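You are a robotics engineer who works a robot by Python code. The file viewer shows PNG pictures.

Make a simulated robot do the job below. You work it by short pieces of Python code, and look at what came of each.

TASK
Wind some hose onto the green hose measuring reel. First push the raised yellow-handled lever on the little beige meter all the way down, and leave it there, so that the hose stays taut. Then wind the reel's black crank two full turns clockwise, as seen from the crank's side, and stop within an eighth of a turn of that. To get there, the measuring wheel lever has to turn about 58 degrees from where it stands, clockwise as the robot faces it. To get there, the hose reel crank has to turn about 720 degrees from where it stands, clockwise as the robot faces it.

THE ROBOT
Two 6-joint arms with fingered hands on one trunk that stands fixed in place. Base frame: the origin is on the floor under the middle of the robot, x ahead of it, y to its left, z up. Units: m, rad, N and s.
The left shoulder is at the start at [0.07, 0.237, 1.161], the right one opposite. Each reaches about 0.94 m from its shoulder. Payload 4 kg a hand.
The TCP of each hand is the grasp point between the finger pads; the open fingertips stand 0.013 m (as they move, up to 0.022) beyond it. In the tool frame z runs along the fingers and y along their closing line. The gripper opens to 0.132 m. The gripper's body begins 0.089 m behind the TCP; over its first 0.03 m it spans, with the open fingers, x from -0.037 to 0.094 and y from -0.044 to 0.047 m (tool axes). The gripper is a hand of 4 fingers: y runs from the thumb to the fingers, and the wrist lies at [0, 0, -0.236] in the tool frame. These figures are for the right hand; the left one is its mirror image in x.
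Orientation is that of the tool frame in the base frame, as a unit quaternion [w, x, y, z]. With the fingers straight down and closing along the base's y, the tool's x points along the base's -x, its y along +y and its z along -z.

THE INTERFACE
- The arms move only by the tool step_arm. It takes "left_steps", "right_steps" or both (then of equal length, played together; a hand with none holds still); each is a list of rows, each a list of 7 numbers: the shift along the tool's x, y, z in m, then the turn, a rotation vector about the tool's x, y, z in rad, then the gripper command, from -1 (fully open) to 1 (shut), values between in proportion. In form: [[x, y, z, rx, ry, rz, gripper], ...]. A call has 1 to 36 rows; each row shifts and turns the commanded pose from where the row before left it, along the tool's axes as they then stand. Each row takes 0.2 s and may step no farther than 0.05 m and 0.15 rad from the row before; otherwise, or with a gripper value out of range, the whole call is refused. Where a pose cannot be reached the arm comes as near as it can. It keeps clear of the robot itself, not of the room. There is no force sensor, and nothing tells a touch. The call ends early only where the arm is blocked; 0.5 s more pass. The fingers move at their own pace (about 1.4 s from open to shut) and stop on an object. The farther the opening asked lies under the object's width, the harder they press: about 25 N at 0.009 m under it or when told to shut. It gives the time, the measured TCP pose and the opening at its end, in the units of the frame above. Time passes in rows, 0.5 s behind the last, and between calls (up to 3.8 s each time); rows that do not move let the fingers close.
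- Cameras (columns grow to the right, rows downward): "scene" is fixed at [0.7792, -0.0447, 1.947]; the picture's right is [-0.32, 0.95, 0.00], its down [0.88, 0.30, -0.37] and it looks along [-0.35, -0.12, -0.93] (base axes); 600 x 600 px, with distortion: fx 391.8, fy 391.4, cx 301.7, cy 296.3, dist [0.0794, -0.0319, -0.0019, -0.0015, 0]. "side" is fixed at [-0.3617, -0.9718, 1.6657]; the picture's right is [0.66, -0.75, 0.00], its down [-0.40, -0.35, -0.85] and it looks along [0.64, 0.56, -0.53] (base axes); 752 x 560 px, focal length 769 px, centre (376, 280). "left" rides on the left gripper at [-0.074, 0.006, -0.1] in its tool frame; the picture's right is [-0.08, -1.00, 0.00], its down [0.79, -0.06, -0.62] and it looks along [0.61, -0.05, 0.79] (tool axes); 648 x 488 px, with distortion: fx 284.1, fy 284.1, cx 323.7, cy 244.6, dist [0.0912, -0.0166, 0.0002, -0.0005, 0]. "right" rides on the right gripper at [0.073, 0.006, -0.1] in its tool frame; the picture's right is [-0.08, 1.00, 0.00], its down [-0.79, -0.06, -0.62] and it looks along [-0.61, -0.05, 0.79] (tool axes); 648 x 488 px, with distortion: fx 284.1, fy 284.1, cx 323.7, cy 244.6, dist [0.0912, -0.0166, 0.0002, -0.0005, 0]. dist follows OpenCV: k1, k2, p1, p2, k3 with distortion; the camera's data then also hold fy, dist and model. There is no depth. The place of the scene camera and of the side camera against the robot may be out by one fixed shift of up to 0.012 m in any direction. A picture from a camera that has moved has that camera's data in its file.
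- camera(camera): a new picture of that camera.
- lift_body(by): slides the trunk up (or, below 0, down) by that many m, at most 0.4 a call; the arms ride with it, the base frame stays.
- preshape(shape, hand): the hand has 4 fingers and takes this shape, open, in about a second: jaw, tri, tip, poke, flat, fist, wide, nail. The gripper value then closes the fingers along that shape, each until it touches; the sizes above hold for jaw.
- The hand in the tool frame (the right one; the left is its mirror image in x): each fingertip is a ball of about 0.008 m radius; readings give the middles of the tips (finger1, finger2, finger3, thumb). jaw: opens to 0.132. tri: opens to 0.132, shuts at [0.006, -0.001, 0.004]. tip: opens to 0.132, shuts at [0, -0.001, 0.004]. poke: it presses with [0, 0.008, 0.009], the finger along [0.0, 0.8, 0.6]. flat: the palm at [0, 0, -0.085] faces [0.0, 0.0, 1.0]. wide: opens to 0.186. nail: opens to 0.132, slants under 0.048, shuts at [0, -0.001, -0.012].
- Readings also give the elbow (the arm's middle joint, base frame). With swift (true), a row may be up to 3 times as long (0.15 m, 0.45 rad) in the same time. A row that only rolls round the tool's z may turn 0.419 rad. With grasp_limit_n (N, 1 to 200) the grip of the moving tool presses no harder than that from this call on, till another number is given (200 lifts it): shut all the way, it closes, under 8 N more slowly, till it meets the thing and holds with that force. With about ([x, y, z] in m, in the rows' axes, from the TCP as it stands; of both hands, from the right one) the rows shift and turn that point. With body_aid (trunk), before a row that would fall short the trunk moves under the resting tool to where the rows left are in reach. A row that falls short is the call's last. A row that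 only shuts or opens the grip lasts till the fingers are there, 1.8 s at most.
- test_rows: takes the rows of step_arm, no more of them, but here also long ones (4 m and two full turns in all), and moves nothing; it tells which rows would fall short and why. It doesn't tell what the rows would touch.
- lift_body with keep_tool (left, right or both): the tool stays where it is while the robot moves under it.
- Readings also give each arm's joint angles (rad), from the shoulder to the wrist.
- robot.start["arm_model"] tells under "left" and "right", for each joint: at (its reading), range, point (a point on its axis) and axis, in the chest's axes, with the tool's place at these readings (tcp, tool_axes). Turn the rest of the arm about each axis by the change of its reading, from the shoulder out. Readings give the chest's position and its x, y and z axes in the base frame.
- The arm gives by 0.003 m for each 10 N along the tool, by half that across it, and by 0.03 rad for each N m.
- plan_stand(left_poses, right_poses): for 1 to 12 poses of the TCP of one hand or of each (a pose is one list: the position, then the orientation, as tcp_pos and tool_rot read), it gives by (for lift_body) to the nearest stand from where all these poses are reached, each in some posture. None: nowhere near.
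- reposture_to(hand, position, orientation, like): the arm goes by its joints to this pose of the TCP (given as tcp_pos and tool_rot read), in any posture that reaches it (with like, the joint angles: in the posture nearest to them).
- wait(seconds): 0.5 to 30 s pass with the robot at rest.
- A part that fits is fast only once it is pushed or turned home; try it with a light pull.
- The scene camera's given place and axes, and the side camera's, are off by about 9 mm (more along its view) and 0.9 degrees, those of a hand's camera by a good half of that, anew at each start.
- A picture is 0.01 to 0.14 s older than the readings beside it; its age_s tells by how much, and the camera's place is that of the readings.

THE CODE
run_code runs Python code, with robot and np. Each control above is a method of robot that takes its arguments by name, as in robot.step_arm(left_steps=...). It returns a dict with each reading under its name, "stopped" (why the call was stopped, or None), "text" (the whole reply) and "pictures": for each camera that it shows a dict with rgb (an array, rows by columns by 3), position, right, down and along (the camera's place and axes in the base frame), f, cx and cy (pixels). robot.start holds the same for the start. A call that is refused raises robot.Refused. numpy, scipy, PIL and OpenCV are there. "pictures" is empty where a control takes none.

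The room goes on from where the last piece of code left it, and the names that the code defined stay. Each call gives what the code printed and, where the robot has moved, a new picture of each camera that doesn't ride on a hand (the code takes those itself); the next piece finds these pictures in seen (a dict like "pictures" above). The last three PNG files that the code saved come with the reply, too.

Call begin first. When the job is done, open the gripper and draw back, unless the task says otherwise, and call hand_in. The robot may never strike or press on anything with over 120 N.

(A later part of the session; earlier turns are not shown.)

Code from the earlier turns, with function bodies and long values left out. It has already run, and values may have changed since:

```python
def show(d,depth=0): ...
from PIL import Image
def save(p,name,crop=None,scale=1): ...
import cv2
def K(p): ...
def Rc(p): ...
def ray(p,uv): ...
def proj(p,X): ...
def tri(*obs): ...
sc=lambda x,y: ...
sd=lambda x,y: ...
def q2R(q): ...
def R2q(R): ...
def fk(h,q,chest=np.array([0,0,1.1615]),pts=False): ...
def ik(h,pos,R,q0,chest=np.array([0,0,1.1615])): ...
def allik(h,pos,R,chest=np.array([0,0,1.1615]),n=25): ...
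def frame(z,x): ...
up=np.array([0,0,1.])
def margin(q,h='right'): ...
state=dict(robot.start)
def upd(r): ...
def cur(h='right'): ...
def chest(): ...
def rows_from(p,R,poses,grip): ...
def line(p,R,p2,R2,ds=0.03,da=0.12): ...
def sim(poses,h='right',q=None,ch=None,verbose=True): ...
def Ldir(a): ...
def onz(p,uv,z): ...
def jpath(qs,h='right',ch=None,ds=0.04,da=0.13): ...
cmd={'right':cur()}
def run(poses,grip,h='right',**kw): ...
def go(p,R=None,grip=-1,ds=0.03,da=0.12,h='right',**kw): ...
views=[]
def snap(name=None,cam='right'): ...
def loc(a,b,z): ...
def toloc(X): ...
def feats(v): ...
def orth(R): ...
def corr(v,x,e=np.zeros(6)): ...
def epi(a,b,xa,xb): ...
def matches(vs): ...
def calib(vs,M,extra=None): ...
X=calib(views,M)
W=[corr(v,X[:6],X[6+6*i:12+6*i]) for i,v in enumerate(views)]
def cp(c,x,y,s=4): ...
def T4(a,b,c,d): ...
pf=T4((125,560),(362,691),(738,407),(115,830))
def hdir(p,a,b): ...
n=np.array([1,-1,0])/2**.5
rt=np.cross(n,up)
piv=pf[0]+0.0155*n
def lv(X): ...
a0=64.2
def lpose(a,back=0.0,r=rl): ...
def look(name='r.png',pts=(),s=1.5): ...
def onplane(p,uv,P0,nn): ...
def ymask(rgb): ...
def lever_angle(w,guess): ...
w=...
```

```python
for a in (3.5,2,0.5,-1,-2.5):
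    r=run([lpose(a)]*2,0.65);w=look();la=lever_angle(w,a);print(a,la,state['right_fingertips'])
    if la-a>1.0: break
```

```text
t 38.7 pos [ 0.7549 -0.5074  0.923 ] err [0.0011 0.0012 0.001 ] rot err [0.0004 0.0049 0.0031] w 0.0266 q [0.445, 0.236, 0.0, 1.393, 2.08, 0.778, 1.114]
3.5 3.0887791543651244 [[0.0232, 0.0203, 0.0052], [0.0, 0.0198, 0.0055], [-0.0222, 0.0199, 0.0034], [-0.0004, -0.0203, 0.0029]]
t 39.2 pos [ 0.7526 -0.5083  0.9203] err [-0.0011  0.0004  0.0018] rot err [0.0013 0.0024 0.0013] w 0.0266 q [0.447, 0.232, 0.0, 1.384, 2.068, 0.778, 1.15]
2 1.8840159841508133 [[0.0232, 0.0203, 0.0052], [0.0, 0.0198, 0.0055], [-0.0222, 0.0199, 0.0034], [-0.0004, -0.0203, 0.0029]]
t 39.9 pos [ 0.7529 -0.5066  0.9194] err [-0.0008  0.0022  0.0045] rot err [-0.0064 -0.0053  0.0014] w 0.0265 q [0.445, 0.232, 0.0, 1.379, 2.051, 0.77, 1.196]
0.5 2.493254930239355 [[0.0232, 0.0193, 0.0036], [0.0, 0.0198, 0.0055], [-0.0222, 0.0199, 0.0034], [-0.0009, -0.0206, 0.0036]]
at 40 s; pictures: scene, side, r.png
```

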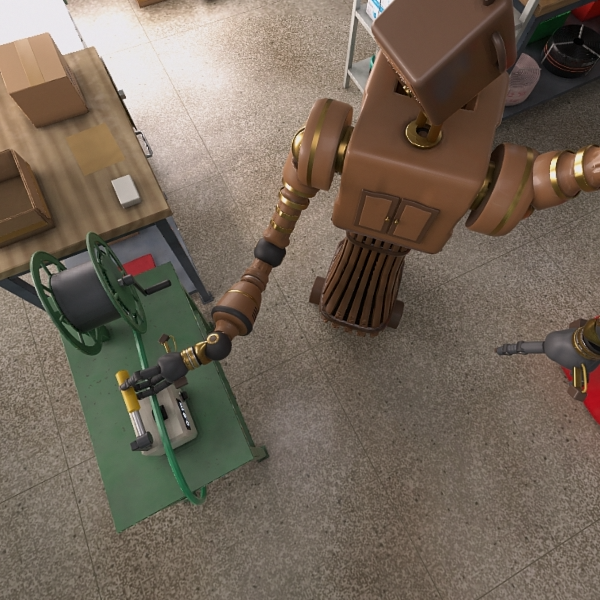

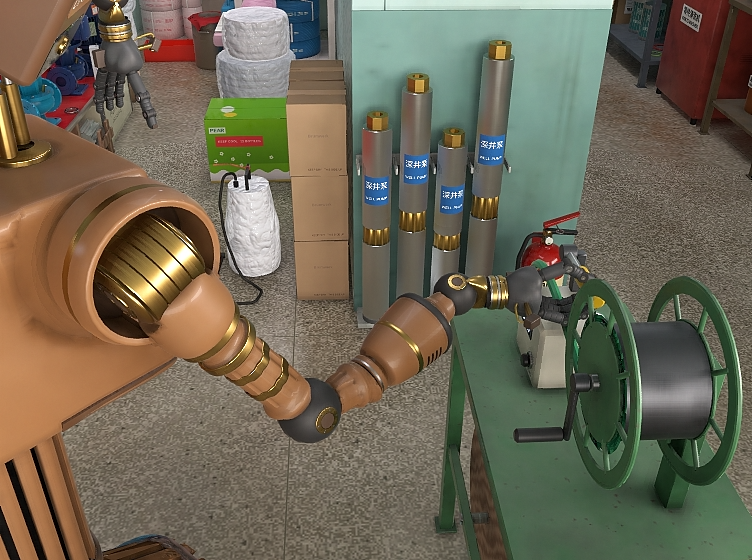

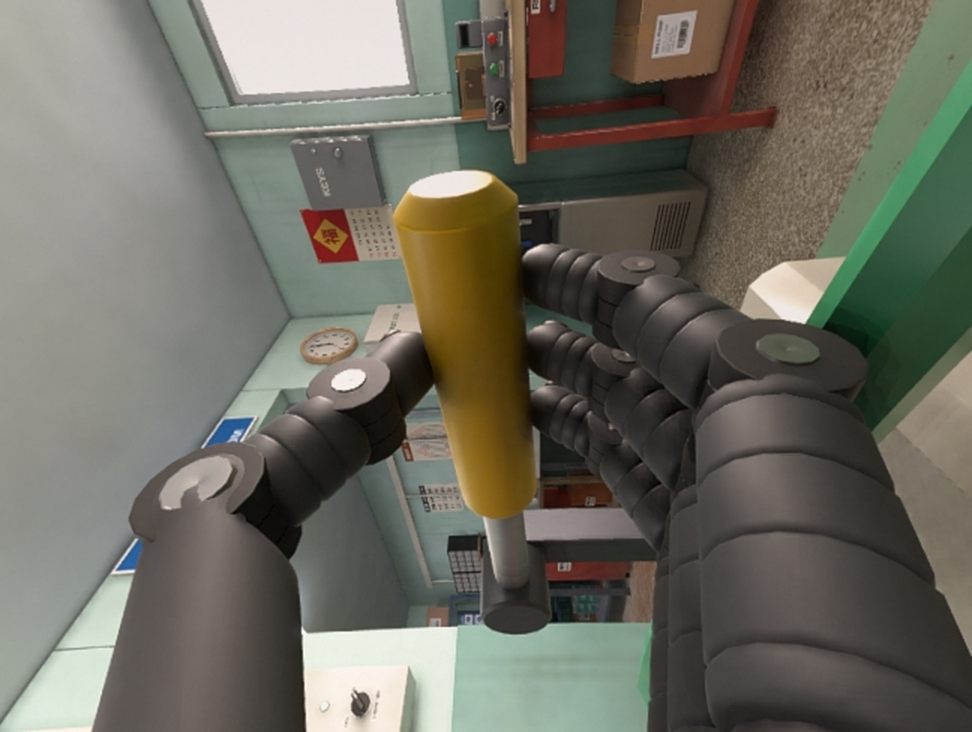

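```python
r=run([lpose(1.2),lpose(1.2),lpose(1.6),lpose(2),lpose(2)],[0.55,0.45,0.35,0.3,0.3])
w=look();print(lever_angle(w,2))
r=go(*lpose(2,0.04),grip=0.3,ds=0.01)
p,R=lpose(2,0.12);r=go(p+0.03*up,R,grip=0.3,ds=0.02)
upd(robot.wait(seconds=1.0))
w=look(pts=[pf[0],piv+0.184*Ldir(2),piv+0.078*Ldir(2)]);print(lever_angle(w,2))
```

```text
t 42.0 pos [ 0.7531 -0.5082  0.9239] err [-0.0006  0.0005  0.0054] rot err [ 0.0088 -0.0083  0.0027] w 0.0481 q [0.447, 0.237, 0.0, 1.389, 2.079, 0.778, 1.155]
2.2257044757379374
t 43.5 pos [ 0.7236 -0.4825  0.9186] err [-0.0018 -0.0021  0.0001] rot err [0.0005 0.0005 0.0032] w 0.0474 q [0.356, 0.194, 0.0, 1.525, 2.063, 0.822, 1.107]
t 45.0 pos [ 0.667  -0.4253  0.9492] err [-0.0019 -0.0014  0.0007] rot err [0.0005 0.0005 0.0032] w 0.0469 q [0.229, 0.07, 0.0, 1.817, 2.061, 0.902, 0.918]
1.3915810170350988
at 46 s; pictures: scene, side, r.png
```

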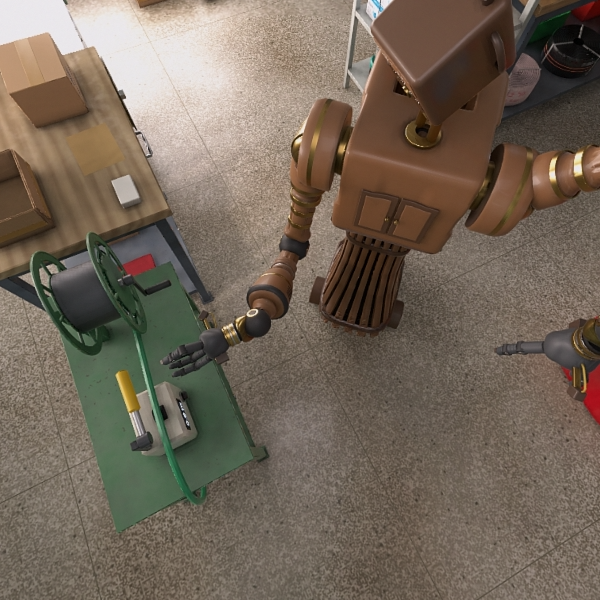

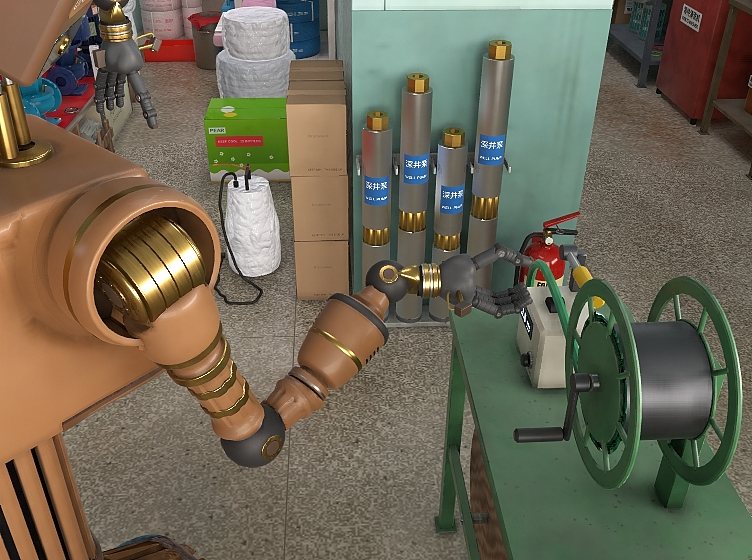

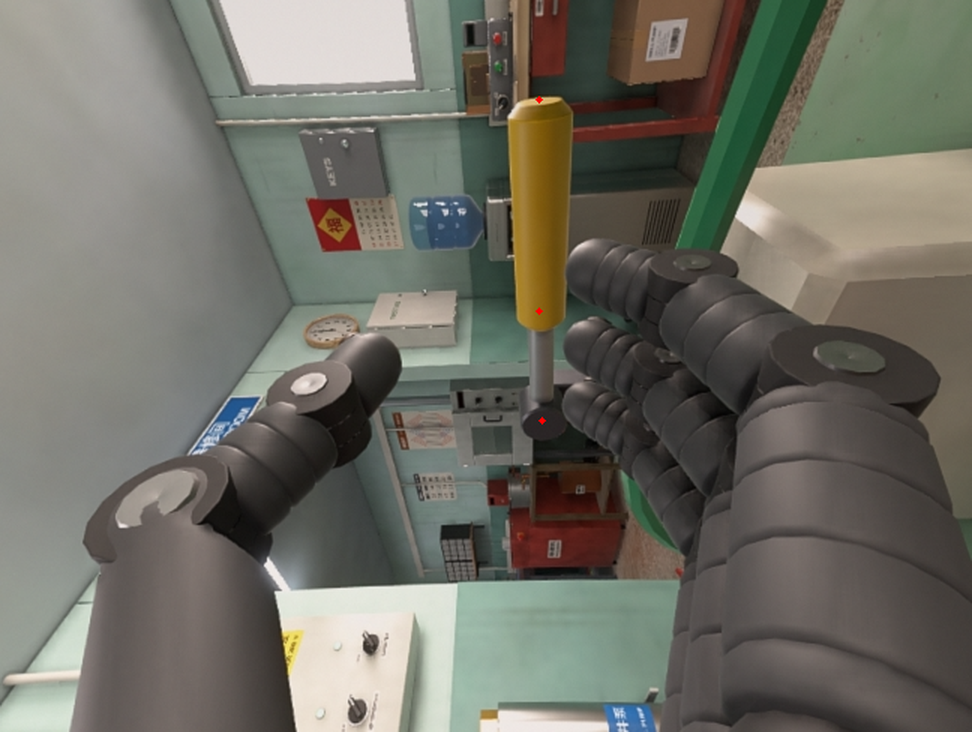

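```python
pit=np.radians(55);Rp=frame(np.cos(pit)*n-np.sin(pit)*up,rt)
top=piv+0.14*Ldir(1.4)+0.014*up
def ppose(h): return top+(0.008+h)*up+0.003*n-Rp@np.array([0,0.008,0.005]),Rp
p0,Rr=cmd['right']
way=line(p0,Rr,p0+0.06*up,Rr)+line(p0+0.06*up,Rr,*ppose(0.05))
q=sim(way+[ppose(0)])
```

```text
0 [0.27 0.07 0.   1.85 2.11 0.94 0.83] 0.0 elb [ 0.19 -0.26  0.83]
3 [0.44 0.15 0.   1.86 2.43 1.21 0.62] 0.0 elb [ 0.25 -0.29  0.85]
6 [0.66 0.27 0.   1.68 2.75 1.5  0.55] 0.0 elb [ 0.31 -0.33  0.91]
8 [0.83 0.3  0.   1.46 2.86 1.62 0.52] 0.0094 elb [ 0.34 -0.34  0.96]
9 [0.94 0.29 0.   1.3  2.86 1.65 0.51] 0.0223 elb [ 0.36 -0.34  0.98]
10 [1.06 0.29 0.   1.1  2.86 1.66 0.5 ] 0.0339 elb [ 0.38 -0.34  1.02]
11 [0.97 0.28 0.   1.1  2.86 1.59 0.55] 0.0365 elb [ 0.37 -0.34  1.  ]
at 46 s; pictures: none, as the robot has not moved
```

```python
pit=np.radians(38);Rp=frame(np.cos(pit)*n-np.sin(pit)*up,rt)
def ppose(h): return top+(0.008+h)*up+0.004*n-Rp@np.array([0,0.008,0.005]),Rp
way=line(p0,Rr,p0+0.06*up,Rr)+line(p0+0.06*up,Rr,*ppose(0.05))
q=sim(way+[ppose(0)])
if margin(q)>0.05:
    r=run(way,1.0)
    r=go(*ppose(0.015),grip=1.0,ds=0.01)
    w=look();print(lever_angle(w,2))
```

```text
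0 [0.27 0.07 0.   1.85 2.11 0.94 0.83] 0.0 elb [ 0.19 -0.26  0.83]
3 [0.46 0.18 0.   1.82 2.46 1.21 0.63] 0.0 elb [ 0.25 -0.3   0.86]
6 [0.72 0.31 0.   1.55 2.8  1.45 0.57] 0.0 elb [ 0.32 -0.35  0.93]
7 [0.82 0.33 0.   1.41 2.86 1.49 0.55] 0.0046 elb [ 0.34 -0.35  0.95]
8 [0.74 0.33 0.   1.39 2.86 1.41 0.6 ] 0.0034 elb [ 0.32 -0.35  0.93]
at 46 s; pictures: none, as the robot has not moved
```

```python
pit=np.radians(28);Rp=frame(np.cos(pit)*n-np.sin(pit)*up,rt)
def ppose(h): return top+(0.008+h)*up+0.008*n-Rp@np.array([0,0.008,0.005]),Rp
way=line(p0,Rr,p0+0.06*up,Rr)+line(p0+0.06*up,Rr,*ppose(0.05))
q=sim(way+[ppose(0)])
if margin(q)>0.05:
    r=run(way,1.0)
    r=go(*ppose(0.022),grip=1.0,ds=0.01)
    w=look();print(lever_angle(w,2))
```

```text
0 [0.27 0.07 0.   1.85 2.11 0.94 0.83] 0.0 elb [ 0.19 -0.26  0.83]
3 [0.46 0.19 0.   1.79 2.44 1.17 0.66] 0.0 elb [ 0.25 -0.31  0.86]
6 [0.72 0.32 0.   1.49 2.78 1.34 0.6 ] 0.0 elb [ 0.32 -0.35  0.93]
7 [0.65 0.32 0.   1.46 2.75 1.25 0.66] 0.0 elb [ 0.3  -0.35  0.91]
t 47.9 pos [ 0.7543 -0.5184  0.9986] err [-0.001  -0.0009  0.    ] rot err [-0.0009  0.0016 -0.0012] w 0.0014 q [0.719, 0.328, 0.0, 1.499, 2.777, 1.344, 0.595]
t 49.8 pos [ 0.7543 -0.5186  0.9721] err [-0.001  -0.0011  0.0015] rot err [-0.0009  0.0016 -0.0012] w 0.0001 q [0.677, 0.325, 0.0, 1.484, 2.766, 1.297, 0.628]
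0.6183738229854907
at 50 s; pictures: scene, side, r.png
```

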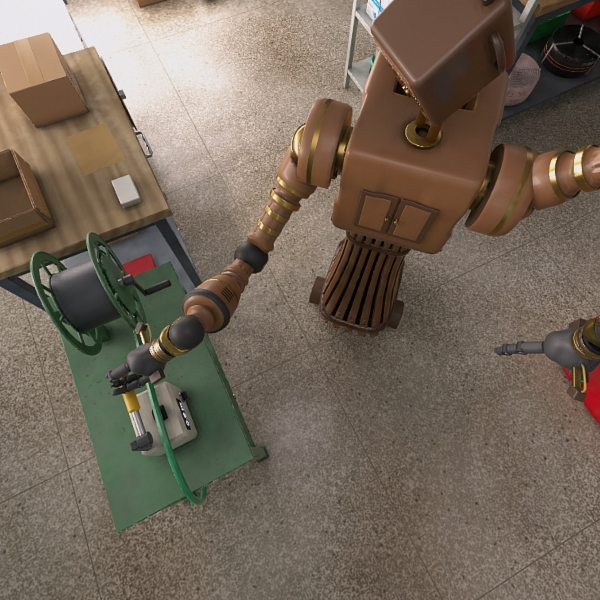

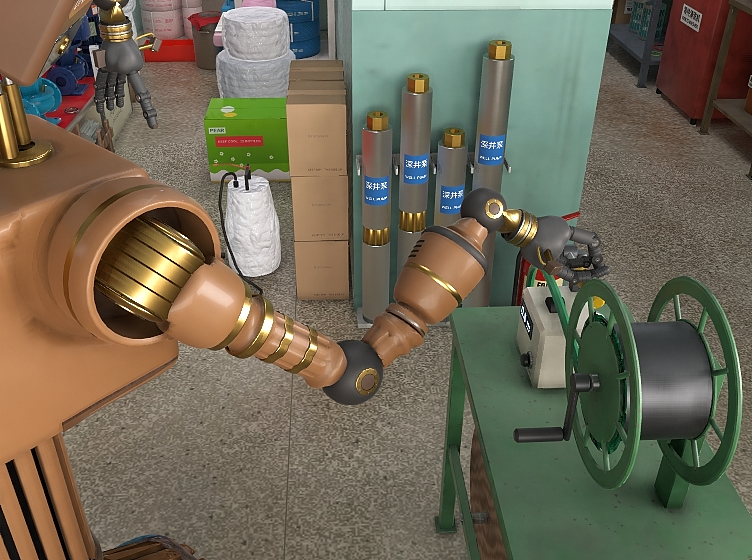

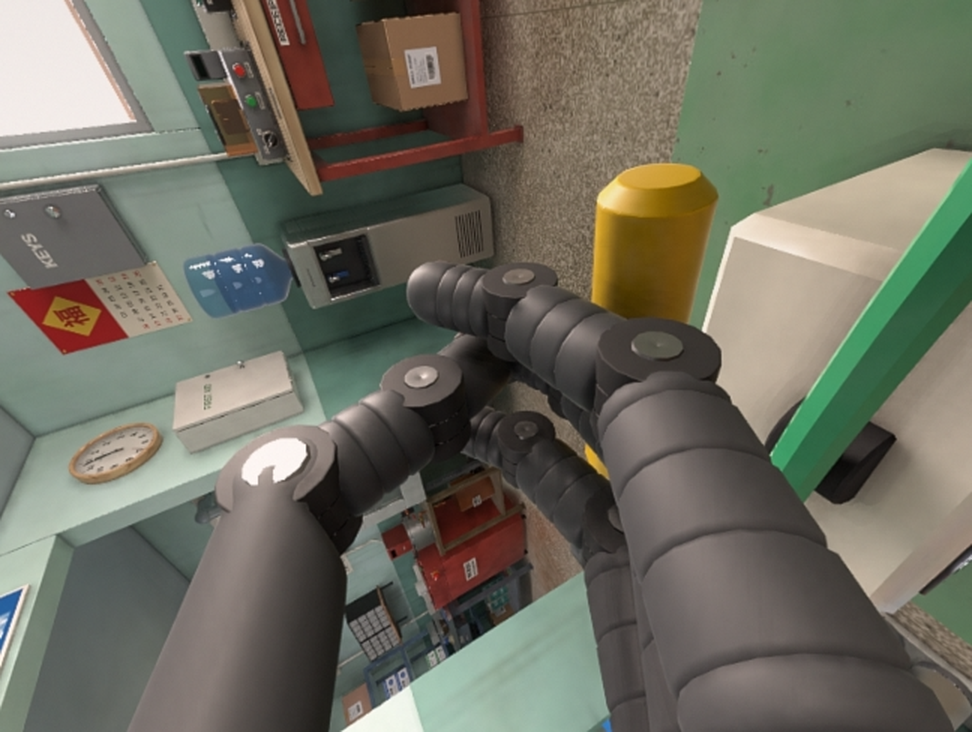

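```python
def ytip(p,box):
    m=ymask(p['rgb'])[box[1]:box[3],box[0]:box[2]];ys,xs=np.nonzero(m);return np.round([xs.mean()+box[0],ys.mean()+box[1],ys.max()+box[1],len(xs)],2)
for h in np.arange(0.016,-0.012,-0.002):
    r=run([ppose(h)],1.0)
    w=look();e=cur()[0][2]-cmd['right'][0][2]
    print('   h',round(h,4),'angle',round(lever_angle(w,1),2),'ez',round(e,4),state['right_fingertips'][1])
    if e>0.0045: break
```

```text
t 52.9 pos [ 0.7563 -0.519   0.9662] err [ 0.001  -0.0015  0.0016] rot err [-0.0009  0.0016 -0.0012] w 0.0001 q [0.67, 0.323, 0.0, 1.478, 2.763, 1.286, 0.635]
   h 0.016 angle 0.6 ez 0.0016 [0.0001, 0.0107, 0.007]
t 54.5 pos [ 0.7556 -0.518   0.964 ] err [ 0.0003 -0.0005  0.0014] rot err [-0.0009  0.0016 -0.0012] w 0.0001 q [0.668, 0.321, 0.0, 1.477, 2.759, 1.283, 0.639]
   h 0.014 angle 0.91 ez 0.0014 [0.0001, 0.0107, 0.007]
t 56.2 pos [ 0.7536 -0.5177  0.9626] err [-0.0017 -0.0002  0.002 ] rot err [-0.0009  0.0016 -0.0012] w 0.0001 q [0.665, 0.323, 0.0, 1.475, 2.761, 1.279, 0.641]
   h 0.012 angle 0.61 ez 0.002 [0.0001, 0.0107, 0.007]
t 57.9 pos [ 0.7549 -0.5178  0.9616] err [-0.0004 -0.0003  0.003 ] rot err [-0.0009  0.0016 -0.0012] w 0.0001 q [0.66, 0.321, 0.0, 1.477, 2.759, 1.278, 0.642]
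   h 0.01 angle 0.01 ez 0.003 [0.0001, 0.0107, 0.007]
t 59.4 pos [ 0.7528 -0.5175  0.9581] err [-0.0025 -0.      0.0015] rot err [-0.0009  0.0016 -0.0012] w 0.0001 q [0.658, 0.321, 0.0, 1.473, 2.759, 1.272, 0.646]
   h 0.008 angle 0.78 ez 0.0015 [-0.0003, 0.0116, 0.0081]
t 61.0 pos [ 0.7538 -0.5191  0.9574] err [-0.0015 -0.0016  0.0028] rot err [-0.0025  0.001  -0.0016] w 0.0001 q [0.656, 0.321, 0.0, 1.471, 2.758, 1.269, 0.648]
   h 0.006 angle 0.76 ez 0.0028 [-0.0001, 0.0107, 0.0088]
t 62.5 pos [ 0.7541 -0.5176  0.9574] err [-0.0012 -0.0001  0.0048] rot err [-0.0025  0.001  -0.0016] w 0.0001 q [0.654, 0.319, 0.0, 1.473, 2.758, 1.269, 0.649]
   h 0.004 angle 0.54 ez 0.0048 [-0.0001, 0.0107, 0.0088]
at 63 s; pictures: scene, side, r.png
```

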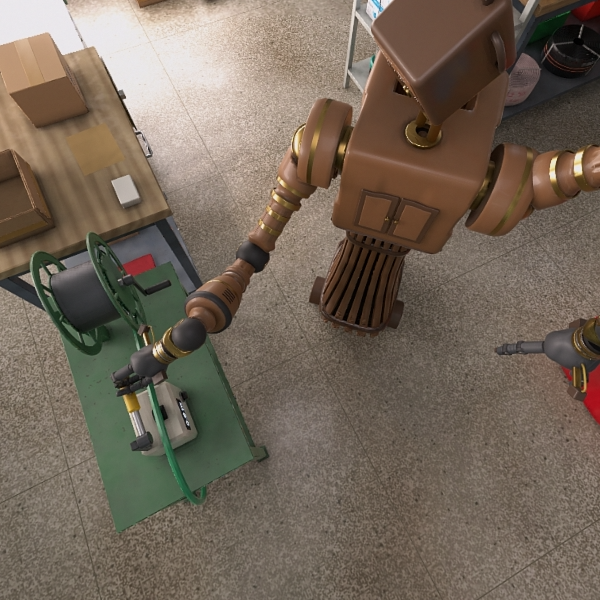

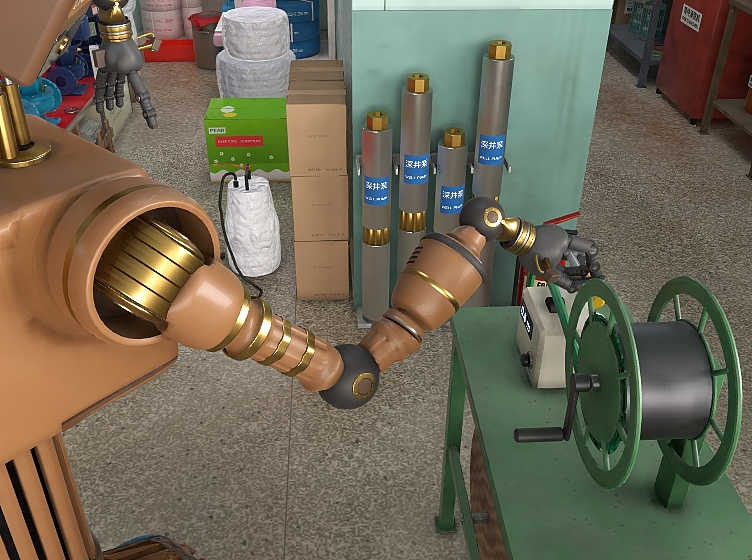

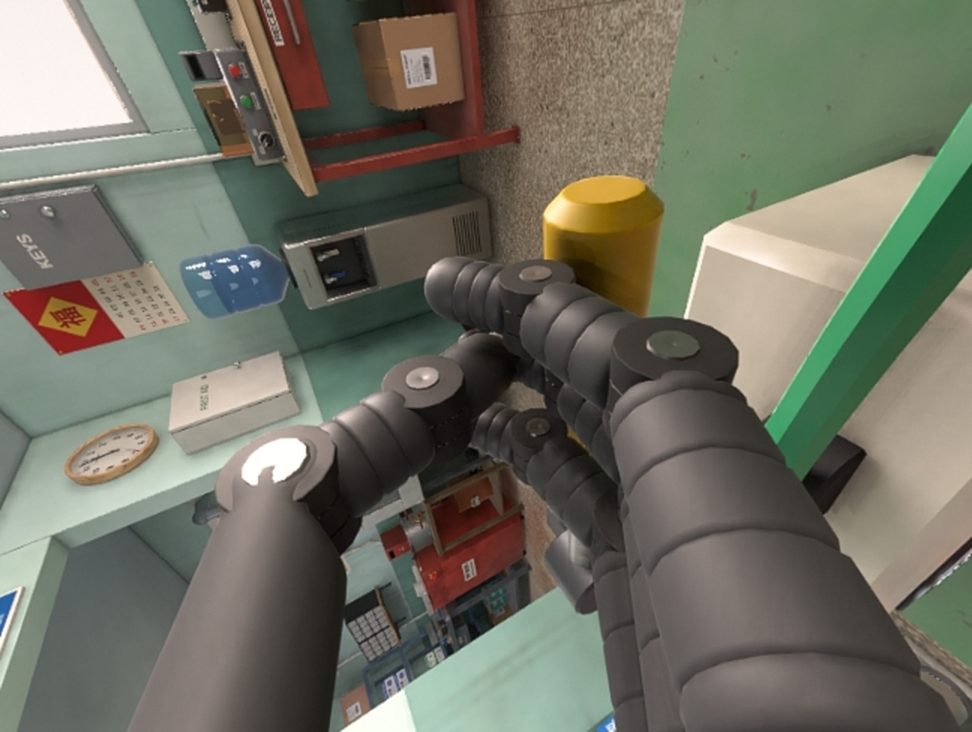

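```python
r=go(*ppose(0.05),grip=1.0,ds=0.015)
r=go(loc(-0.27,-0.06,1.02),frame(n,up),grip=-1)
w=look();print('lever',lever_angle(w,1))
r=upd(robot.lift_body(by=0.2));print(r['text'])
cmd['right']=cur()
targets=[(loc(-0.15,-0.14,1.05),frame(n+0.15*rt,up)),
         (loc(0,-0.16,0.97),frame(n,up)),
         (loc(0.06,-0.16,0.92),frame(n-0.1*rt,Ldir(60))),
         (loc(-0.06,-0.16,0.88),frame(n,Ldir(120))),
         (loc(0,-0.16,0.86),frame(n,up))]
q=None;p,R=cmd['right']
for t in targets:
    q=sim(line(p,R,*t),q=q);p,R=t;print()
```

```text
t 64.2 pos [ 0.7544 -0.5184  1.0006] err [-0.0009 -0.0009  0.002 ] rot err [-0.0013  0.0026  0.0004] w 0.0001 q [0.723, 0.328, 0.0, 1.499, 2.779, 1.346, 0.592]
t 67.7 pos [ 0.6456 -0.3995  1.0225] err [-0.0014  0.0009  0.0025] rot err [-0.0028  0.0042 -0.0053] w 0.1319 q [0.278, -0.016, 0.0, 1.997, 2.129, 1.0, -0.881]
lever 0.8092165815554972
time: 70.7
left_tcp_pos: [0.4345, 0.3696, 1.3085]
left_tool_rot: [0.0, 0.0, 1.0, -0.001]
left_width: 0.1317
left_shape: jaw
left_fingertips: [[-0.0234, 0.0744, 0.0047], [-0.0008, 0.0739, 0.0055], [0.0231, 0.074, 0.0051], [0.0002, -0.0759, 0.0033]]
left_joint angles: [-0.049, 2.562, 0.0, 2.004, 2.505, -1.164, 1.824]
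left_elbow: [0.1168, 0.4326, 1.6572]
right_tcp_pos: [0.646, -0.4011, 1.2205]
right_tool_rot: [0.273, 0.654, -0.271, 0.651]
right_width: 0.1319
right_shape: jaw
right_fingertips: [[0.0224, 0.0728, 0.0051], [-0.0006, 0.0745, 0.0048], [-0.0223, 0.0739, 0.0048], [-0.0003, -0.0751, 0.0037]]
right_joint angles: [0.281, -0.016, 0.0, 1.997, 2.131, 1.002, -0.883]
right_elbow: [0.2005, -0.232, 1.0265]
trunk travel left (down, up): [-0.843, 0.097]
chest position: [0.0002, 0.0004, 1.3601]
chest axes: [[1.0, -0.0001, -0.0005], [0.0001, 1.0, 0.0], [0.0005, 0.0, 1.0]]
0 [ 0.21 -0.01  0.    2.02  2.09  0.99 -0.82] 0.0 elb [ 0.18 -0.23  1.02]
3 [ 0.01 -0.    0.    2.05  1.95  0.96 -0.62] 0.0 elb [ 0.11 -0.23  1.  ]
6 [-0.16  0.01  0.    2.03  1.8   0.95 -0.37] 0.0 elb [ 0.04 -0.24  1.  ]
7 [-0.21  0.01  0.    2.01  1.74  0.96 -0.28] 0.0 elb [ 0.03 -0.24  1.  ]

0 [-0.29  0.09  0.    2.03  1.78  0.96 -0.21] 0.0 elb [-0.   -0.27  1.01]
3 [-0.52  0.34  0.    2.04  1.82  0.99  0.09] 0.0 elb [-0.07 -0.36  1.05]
5 [-0.66  0.49  0.    1.99  1.79  1.01  0.33] 0.0 elb [-0.1  -0.41  1.09]

0 [-0.69  0.53  0.    1.96  1.78  1.01  0.5 ] 0.0 elb [-0.1  -0.42  1.1 ]
3 [-0.75  0.6   0.    1.85  1.68  0.98  1.04] 0.0 elb [-0.11 -0.44  1.12]
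4 [-0.77  0.61  0.    1.8   1.63  0.98  1.23] 0.0 elb [-0.11 -0.44  1.13]

0 [-0.73  0.56  0.    1.8   1.63  0.95  1.07] 0.0 elb [-0.11 -0.43  1.11]
3 [-0.61  0.42  0.    1.77  1.59  0.89  0.61] 0.0 elb [-0.09 -0.38  1.08]
6 [-0.5   0.29  0.    1.7   1.51  0.87  0.2 ] 0.0 elb [-0.07 -0.34  1.04]
8 [-0.43  0.21  0.    1.65  1.44  0.86 -0.04] 0.0 elb [-0.05 -0.31  1.03]

0 [-0.45  0.23  0.    1.64  1.44  0.87  0.09] 0.0 elb [-0.05 -0.32  1.03]
3 [-0.49  0.29  0.    1.6   1.44  0.89  0.51] 0.0 elb [-0.07 -0.34  1.04]
4 [-0.51  0.31  0.    1.59  1.44  0.9   0.64] 0.0 elb [-0.07 -0.35  1.05]
at 71 s; pictures: scene, side, r.png
```

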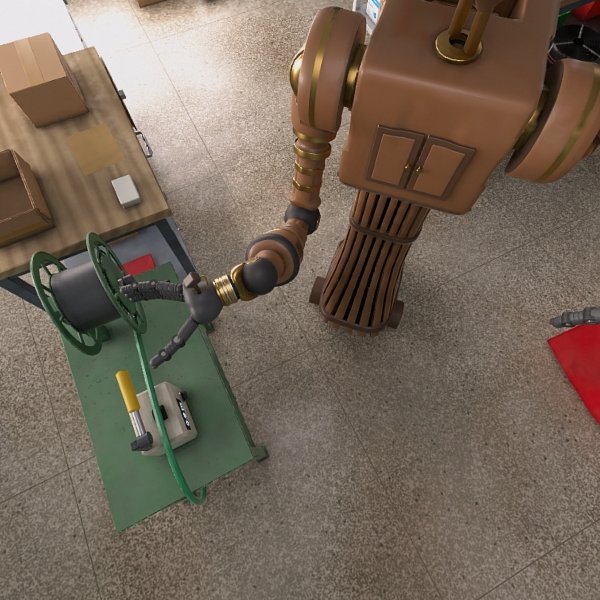

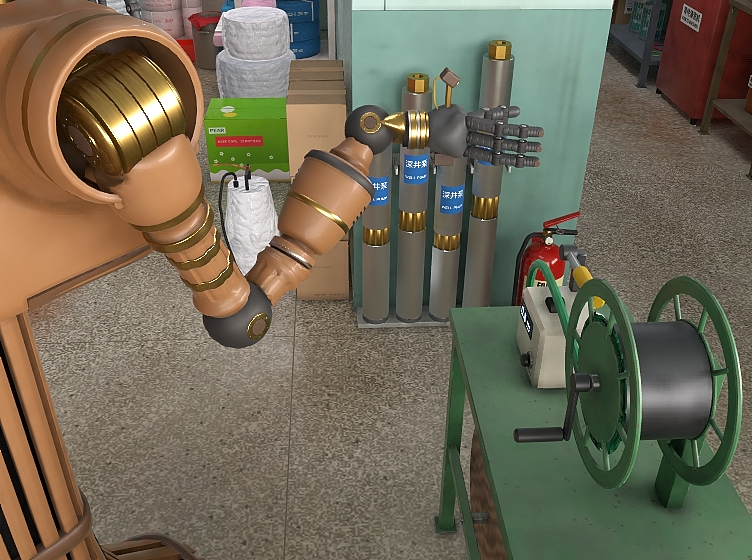

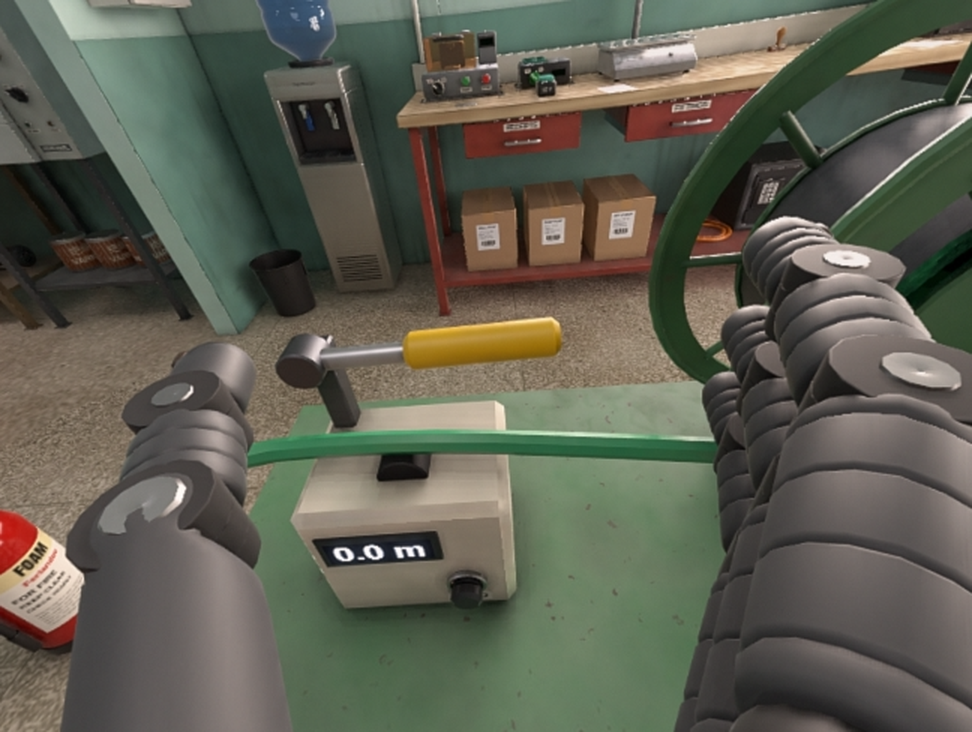

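```python
targets[0]=(loc(-0.10,-0.12,1.06),frame(n+0.1*rt,up))
targets[3]=(loc(-0.03,-0.16,0.88),frame(n,Ldir(120)))
CV=[]
for t in targets:
    r=go(*t)
    if r['stopped']: break
    upd(robot.wait(seconds=0.5))
    CV.append(snap())
ims=[v['rgb'] for v in CV]+[np.zeros_like(CV[0]['rgb'])]
Image.fromarray(np.vstack([np.hstack(ims[:3]),np.hstack(ims[3:6])])).save('m.png')
```

```text
t 73.0 pos [ 0.4852 -0.4781  1.0625] err [0.0008 0.     0.0025] rot err [ 0.0001 -0.0063  0.0058] w 0.1319 q [-0.307, 0.281, 0.0, 2.1, 1.962, 1.035, -0.23]
t 75.0 pos [ 0.3871 -0.5208  0.9721] err [ 0.0017 -0.0002  0.0021] rot err [ 0.0018 -0.0068 -0.0027] w 0.1319 q [-0.654, 0.494, 0.0, 1.993, 1.792, 1.012, 0.332]
t 77.0 pos [ 0.3444 -0.564   0.9188] err [ 0.0015 -0.001  -0.0012] rot err [ 0.0007 -0.0047  0.0025] w 0.1319 q [-0.768, 0.609, 0.0, 1.803, 1.628, 0.976, 1.237]
t 79.6 pos [ 0.4104 -0.4996  0.881 ] err [ 0.0038 -0.0003  0.001 ] rot err [-0.0034 -0.0007 -0.0015] w 0.1319 q [-0.483, 0.272, 0.0, 1.663, 1.478, 0.885, -0.003]
t 81.5 pos [ 0.3875 -0.5205  0.8594] err [ 0.0021  0.0001 -0.0006] rot err [-0.0012 -0.0102  0.0018] w 0.1319 q [-0.504, 0.312, 0.0, 1.585, 1.435, 0.904, 0.656]
at 82 s; pictures: scene, side, m.png
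```

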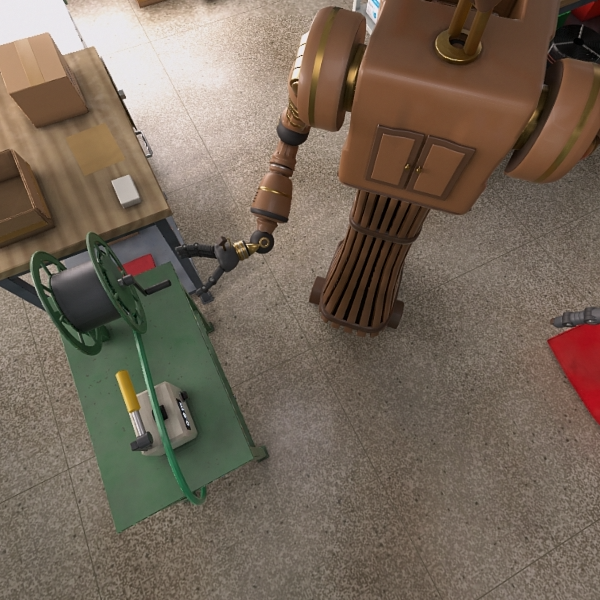

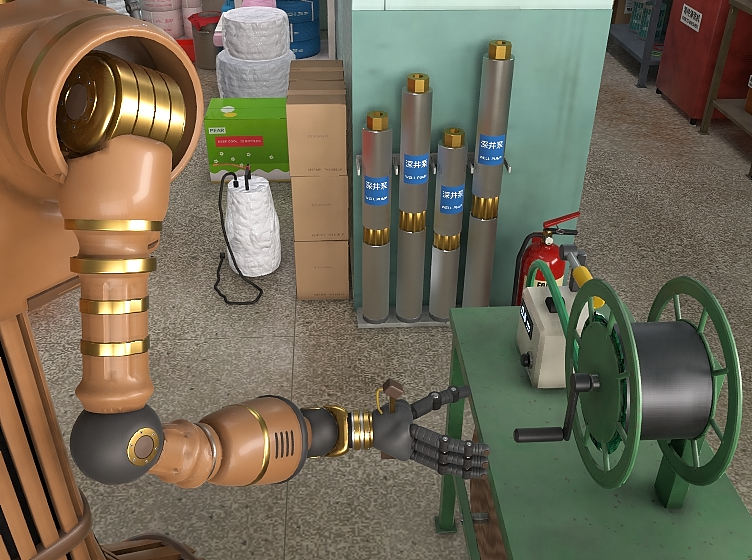

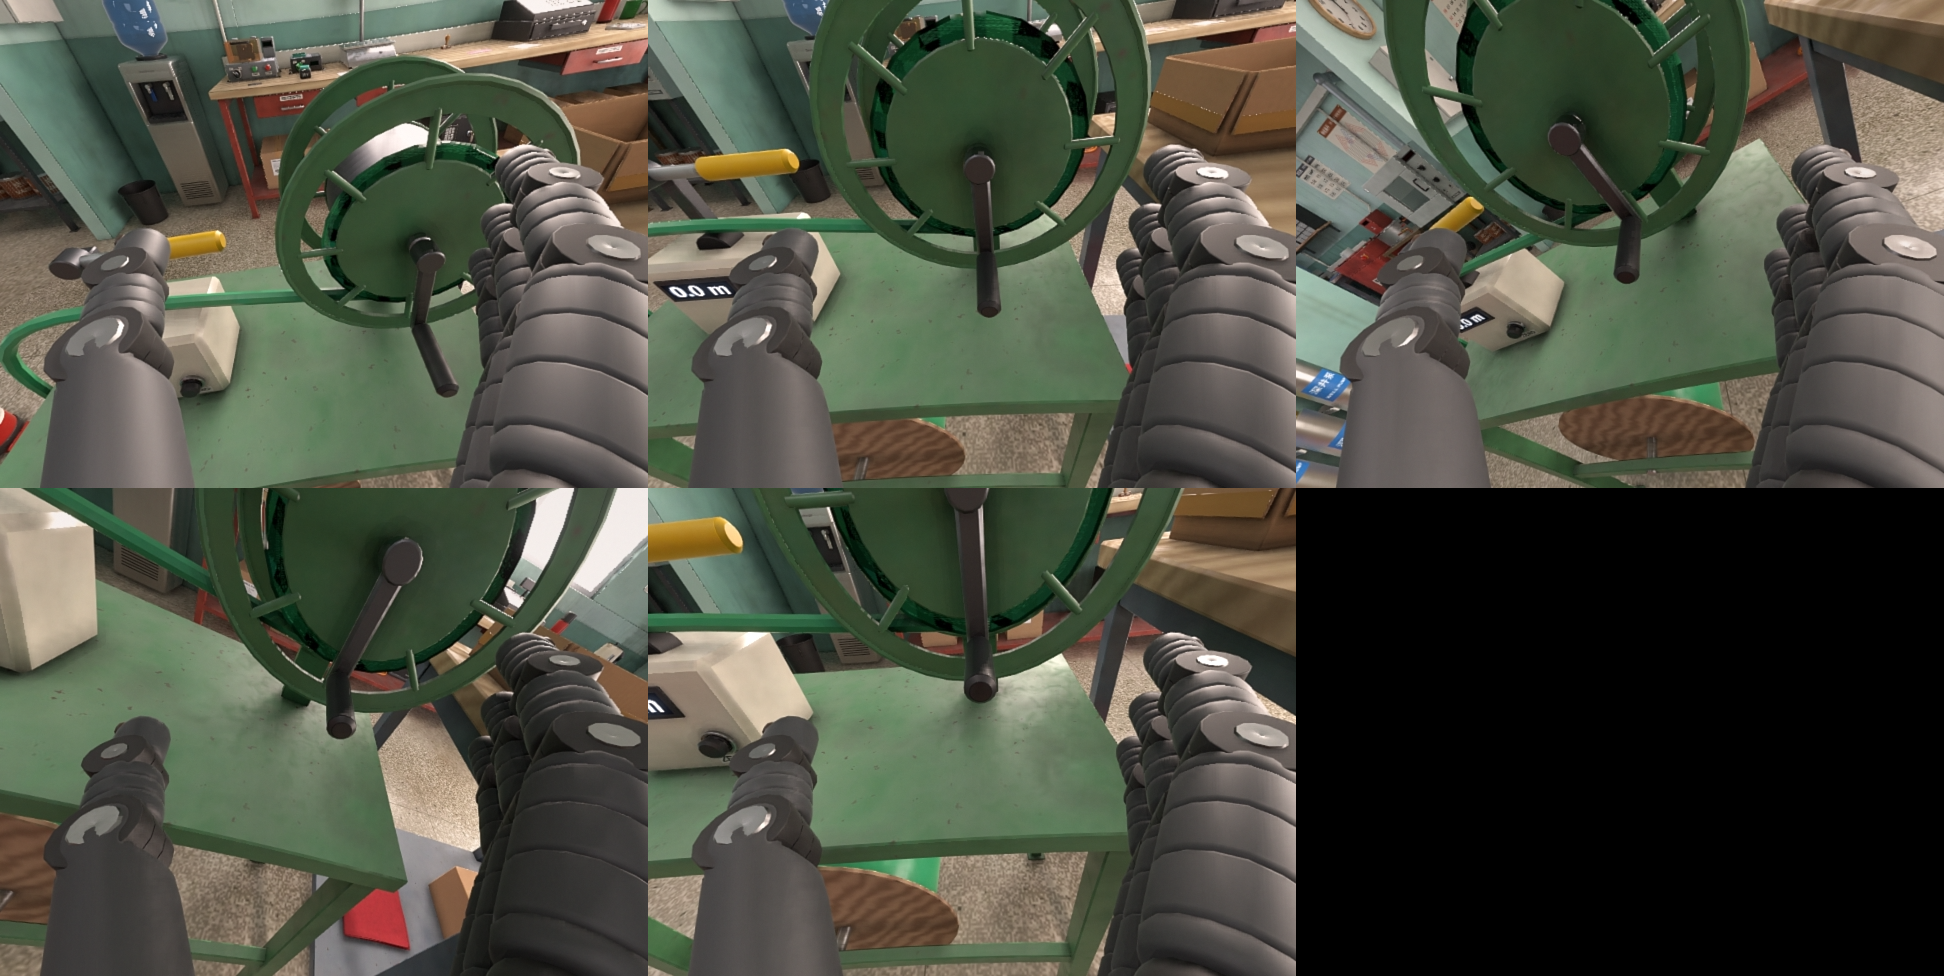

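```python
vs=views[:5]+CV
M=matches(vs);print([(i,j,len(a)) for i,j,a,b in M])
X2=calib(vs,M)
CW=[corr(v,X2[:6],X2[6+6*(i+5):12+6*(i+5)]) for i,v in enumerate(CV)]
cc=[(390,220,480,410),(290,135,380,325),(245,105,365,295),(315,40,435,260),(285,0,375,220)]
out=Image.new('RGB',(2080,900));x=0;offs=[]
for v,c in zip(CV,cc):
    im=Image.fromarray((255*(v['rgb']/255.)**0.6).astype(np.uint8)).crop(c);im=im.resize((im.width*4,im.height*4),Image.LANCZOS)
    out.paste(im,(x,0));offs.append(x);x+=im.width+8
print(offs);out.save('m.png')
```

```text
[(0, 1, 54), (0, 2, 18), (0, 3, 68), (0, 4, 23), (0, 5, 65), (0, 6, 11), (1, 2, 69), (1, 3, 140), (1, 4, 31), (1, 5, 20), (1, 6, 8), (1, 7, 66), (2, 3, 40), (2, 4, 9), (2, 5, 19), (2, 7, 21), (3, 4, 28), (3, 5, 23), (3, 7, 23), (5, 6, 25), (6, 8, 65), (6, 9, 139), (7, 9, 15), (8, 9, 130)]
mount [-0.0041 -0.0056  0.008   0.0007  0.0006  0.0022] sd [0.001  0.0014 0.0016 0.0006 0.0015 0.0023]
[[ 0.0007  0.0011  0.0014  0.0003 -0.0001  0.    ]
 [ 0.0001  0.0011  0.0004 -0.0001 -0.0003  0.    ]
 [ 0.0006  0.001   0.0005 -0.0001  0.0003 -0.0002]
 [-0.0011 -0.0008  0.     -0.0001 -0.0001  0.0003]
 [ 0.0001  0.0006 -0.0012 -0.     -0.     -0.0001]
 [-0.0018  0.0004 -0.0003  0.0001  0.0003 -0.0001]
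 [ 0.0015 -0.0013 -0.      0.0001  0.0003  0.0002]
 [ 0.0008 -0.0017  0.0001 -0.0002  0.0001  0.0002]
 [-0.0005  0.0005 -0.0007 -0.0003 -0.0003 -0.    ]
 [-0.0001 -0.0016  0.0006  0.0002 -0.0002 -0.0003]]
[0, 368, 736, 1224, 1712]
at 82 s; pictures: none, as the robot has not moved
```

View /workdir/runs/start0/m.png

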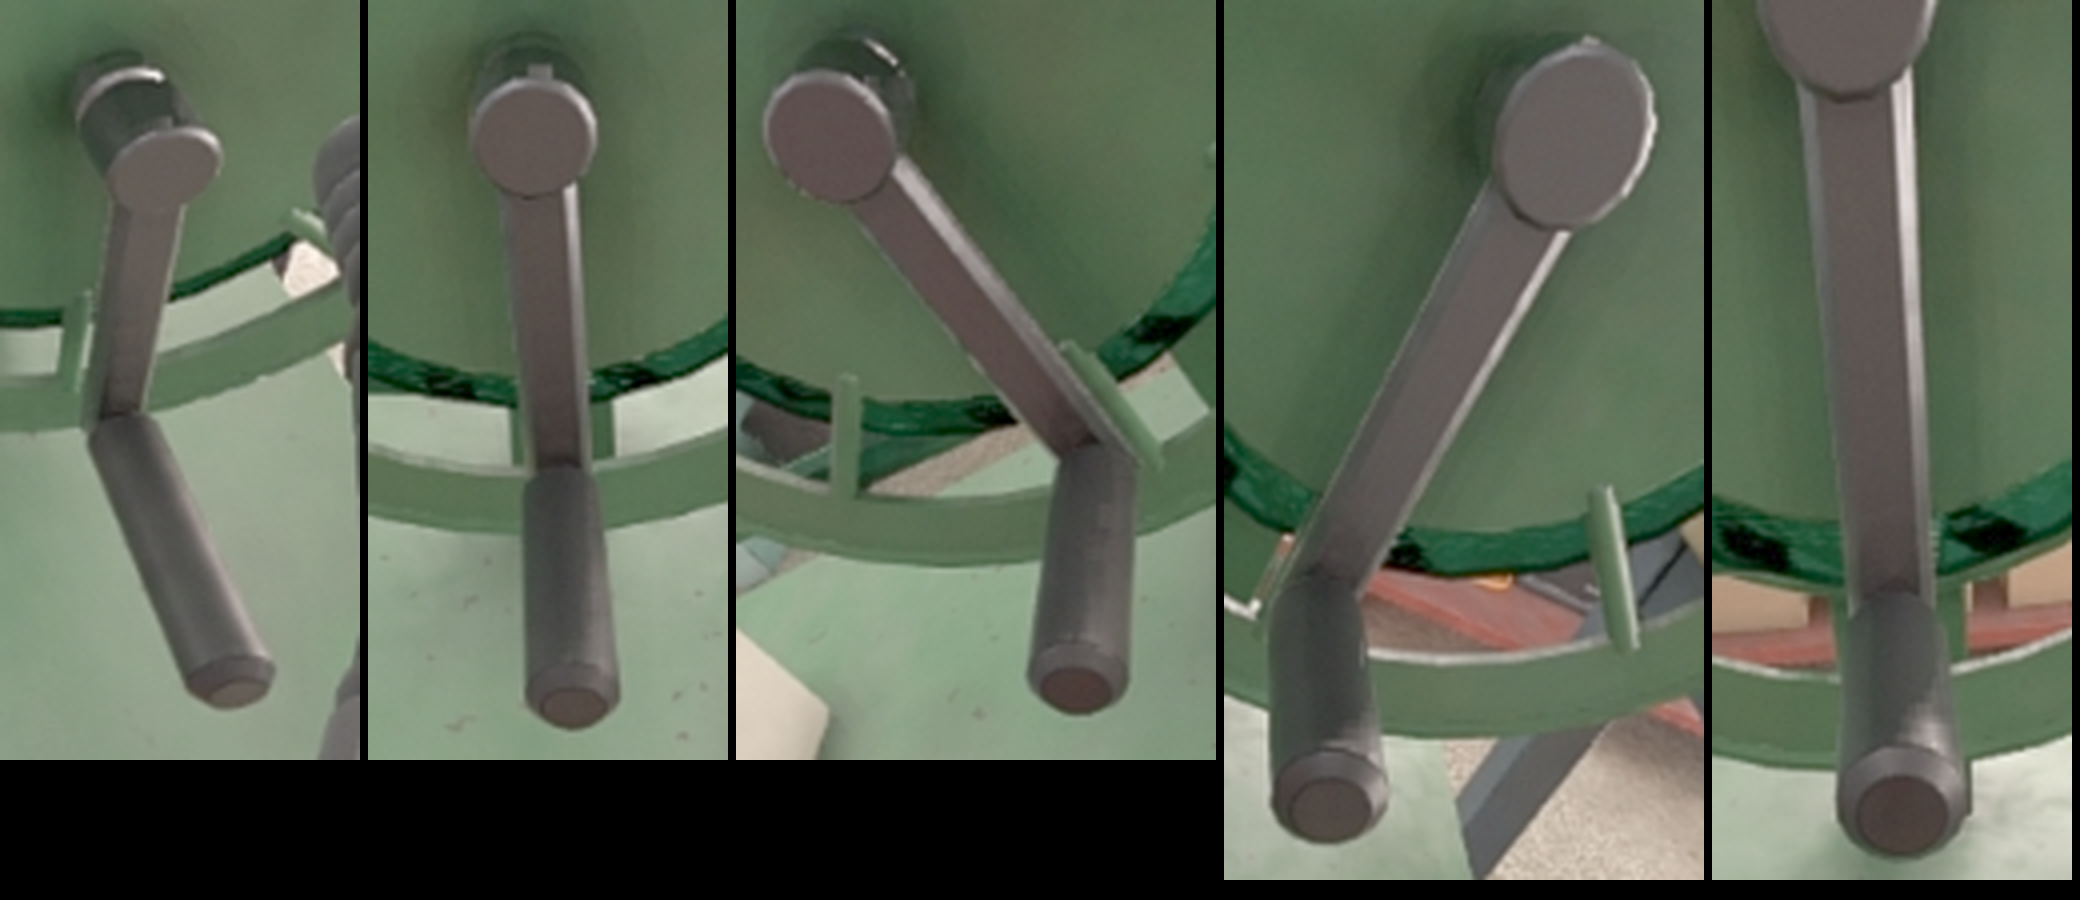

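```python
def TT(pts): return tri(*[(CW[i],cp(cc[i],p[0]-offs[i],p[1])) for i,p in enumerate(pts) if p])
hf=TT([(164,169),(534,139),(830,137),(1574,138),None]);print(hf)
he=TT([(233,693),(573,707),(1078,690),(1331,809),(1902,814)]);print(he)
hr=TT([(124,434),(560,487),(1098,462),(1319,603),(1893,625)]);print(hr)
for P in (he[0],hr[0]): d=P-hf[0];print(d@rt,d@n,d[2])
print('dia',[w_/4/284*((he[0]-CW[i]['position'])@CW[i]['along']) for i,w_ in ((1,95),(2,100),(4,130))])
X=X2.copy()
for i in (1,4): print('table front edge',i)
print(hdir(CW[1],(840-648,408),(1118-648,401)),hdir(CW[4],(835-648,851-488),(1125-648,833-488)))
print('lever',lever_angle(CW[1],1))
print(robot.preshape.__doc__)
```

```text
(array([ 0.4831, -0.6228,  0.9393]), [array([ 0.7, -0.5]), array([-0.3, -1.2]), array([0.6, 2. ]), array([ 0.1, -0.1])])
(array([ 0.4302, -0.5695,  0.8375]), [array([ 1.4, -0.7]), array([-0.2, -0.7]), array([0.3, 1.1]), array([-0.7, -0.3]), array([-1. ,  0.4])])
(array([ 0.4812, -0.6212,  0.8406]), [array([ 0.4, -2.3]), array([ 0.3, -1. ]), array([-1.3,  3. ]), array([0.7, 0.8]), array([0.1, 1. ])])
-0.00022856943876896197 -0.07507389421713023 -0.1017968180895511
0.00024143921155202823 -0.0024990398649720395 -0.09869561991888098
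dia [np.float64(0.021299305157887808), np.float64(0.020943117208518325), np.float64(0.02128400785405052)]
table front edge 1
table front edge 4
44.219422116726115 45.9149849343054
lever 1.8768784434946302
None
at 82 s; pictures: none, as the robot has not moved
```

```python
Hc=np.array([0.4831,-0.6228,0.9388]);rad=0.1003
Rk=frame(n,up)
def kpos(th,d): t=np.radians(th);return Hc-d*n-rad*np.cos(t)*up-rad*np.sin(t)*rt
dg=0.040
r=go(kpos(0,0.11),Rk,grip=-0.1)
circ=[(kpos(t,dg),Rk) for t in np.arange(0,361,15)]
q=sim(circ)
way=line(*cmd['right'],kpos(0,dg),Rk)+circ
print(robot.test_rows(right_steps=rows_from(*cmd['right'],way,-0.1))['text'])
r=go(kpos(0,dg),Rk,grip=-0.1,ds=0.012)
w=look(pts=[kpos(0,0.075),kpos(0,0.035)])
```

```text
t 82.9 pos [ 0.4079 -0.5461  0.839 ] err [ 0.0026 -0.0011  0.0005] rot err [-0.0051 -0.0086  0.0005] w 0.0988 q [-0.415, 0.335, 0.0, 1.442, 1.405, 0.883, 0.735]
0 [-0.27  0.41  0.    1.29  1.45  0.82  0.76] 0.0 elb [ 0.01 -0.38  1.04]
3 [-0.2   0.32  0.    1.38  1.51  0.8   0.54] 0.0 elb [ 0.03 -0.35  1.02]
6 [-0.22  0.33  0.    1.63  1.74  0.82  0.22] 0.0 elb [ 0.03 -0.35  1.02]
9 [-0.32  0.52  0.    1.88  2.02  0.94  0.07] 0.0 elb [-0.   -0.41  1.06]
12 [-0.56  0.88  0.    1.99  2.19  1.14  0.29] 0.0 elb [-0.02 -0.51  1.15]
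15 [-0.76  1.05  0.    1.9   2.16  1.2   0.62] 0.0 elb [-0.03 -0.55  1.21]
18 [-0.66  0.82  0.    1.66  1.9   1.    0.72] 0.0 elb [-0.06 -0.5   1.15]
21 [-0.44  0.57  0.    1.41  1.6   0.86  0.8 ] 0.0 elb [-0.03 -0.43  1.08]
24 [-0.27  0.41  0.    1.29  1.45  0.82  0.76] 0.0 elb [ 0.01 -0.38  1.04]
every row is in reach
right fingertips at the last pose, as now bent (base frame): [[0.428, -0.631, 0.862], [0.428, -0.631, 0.839], [0.429, -0.631, 0.816], [0.495, -0.563, 0.839]]
t 85.7 pos [ 0.4577 -0.5954  0.8392] err [ 0.0029 -0.0009  0.0007] rot err [-0.004  -0.006   0.0031] w 0.0716 q [-0.269, 0.407, 0.0, 1.285, 1.44, 0.82, 0.773]
at 86 s; pictures: scene, side, r.png
```

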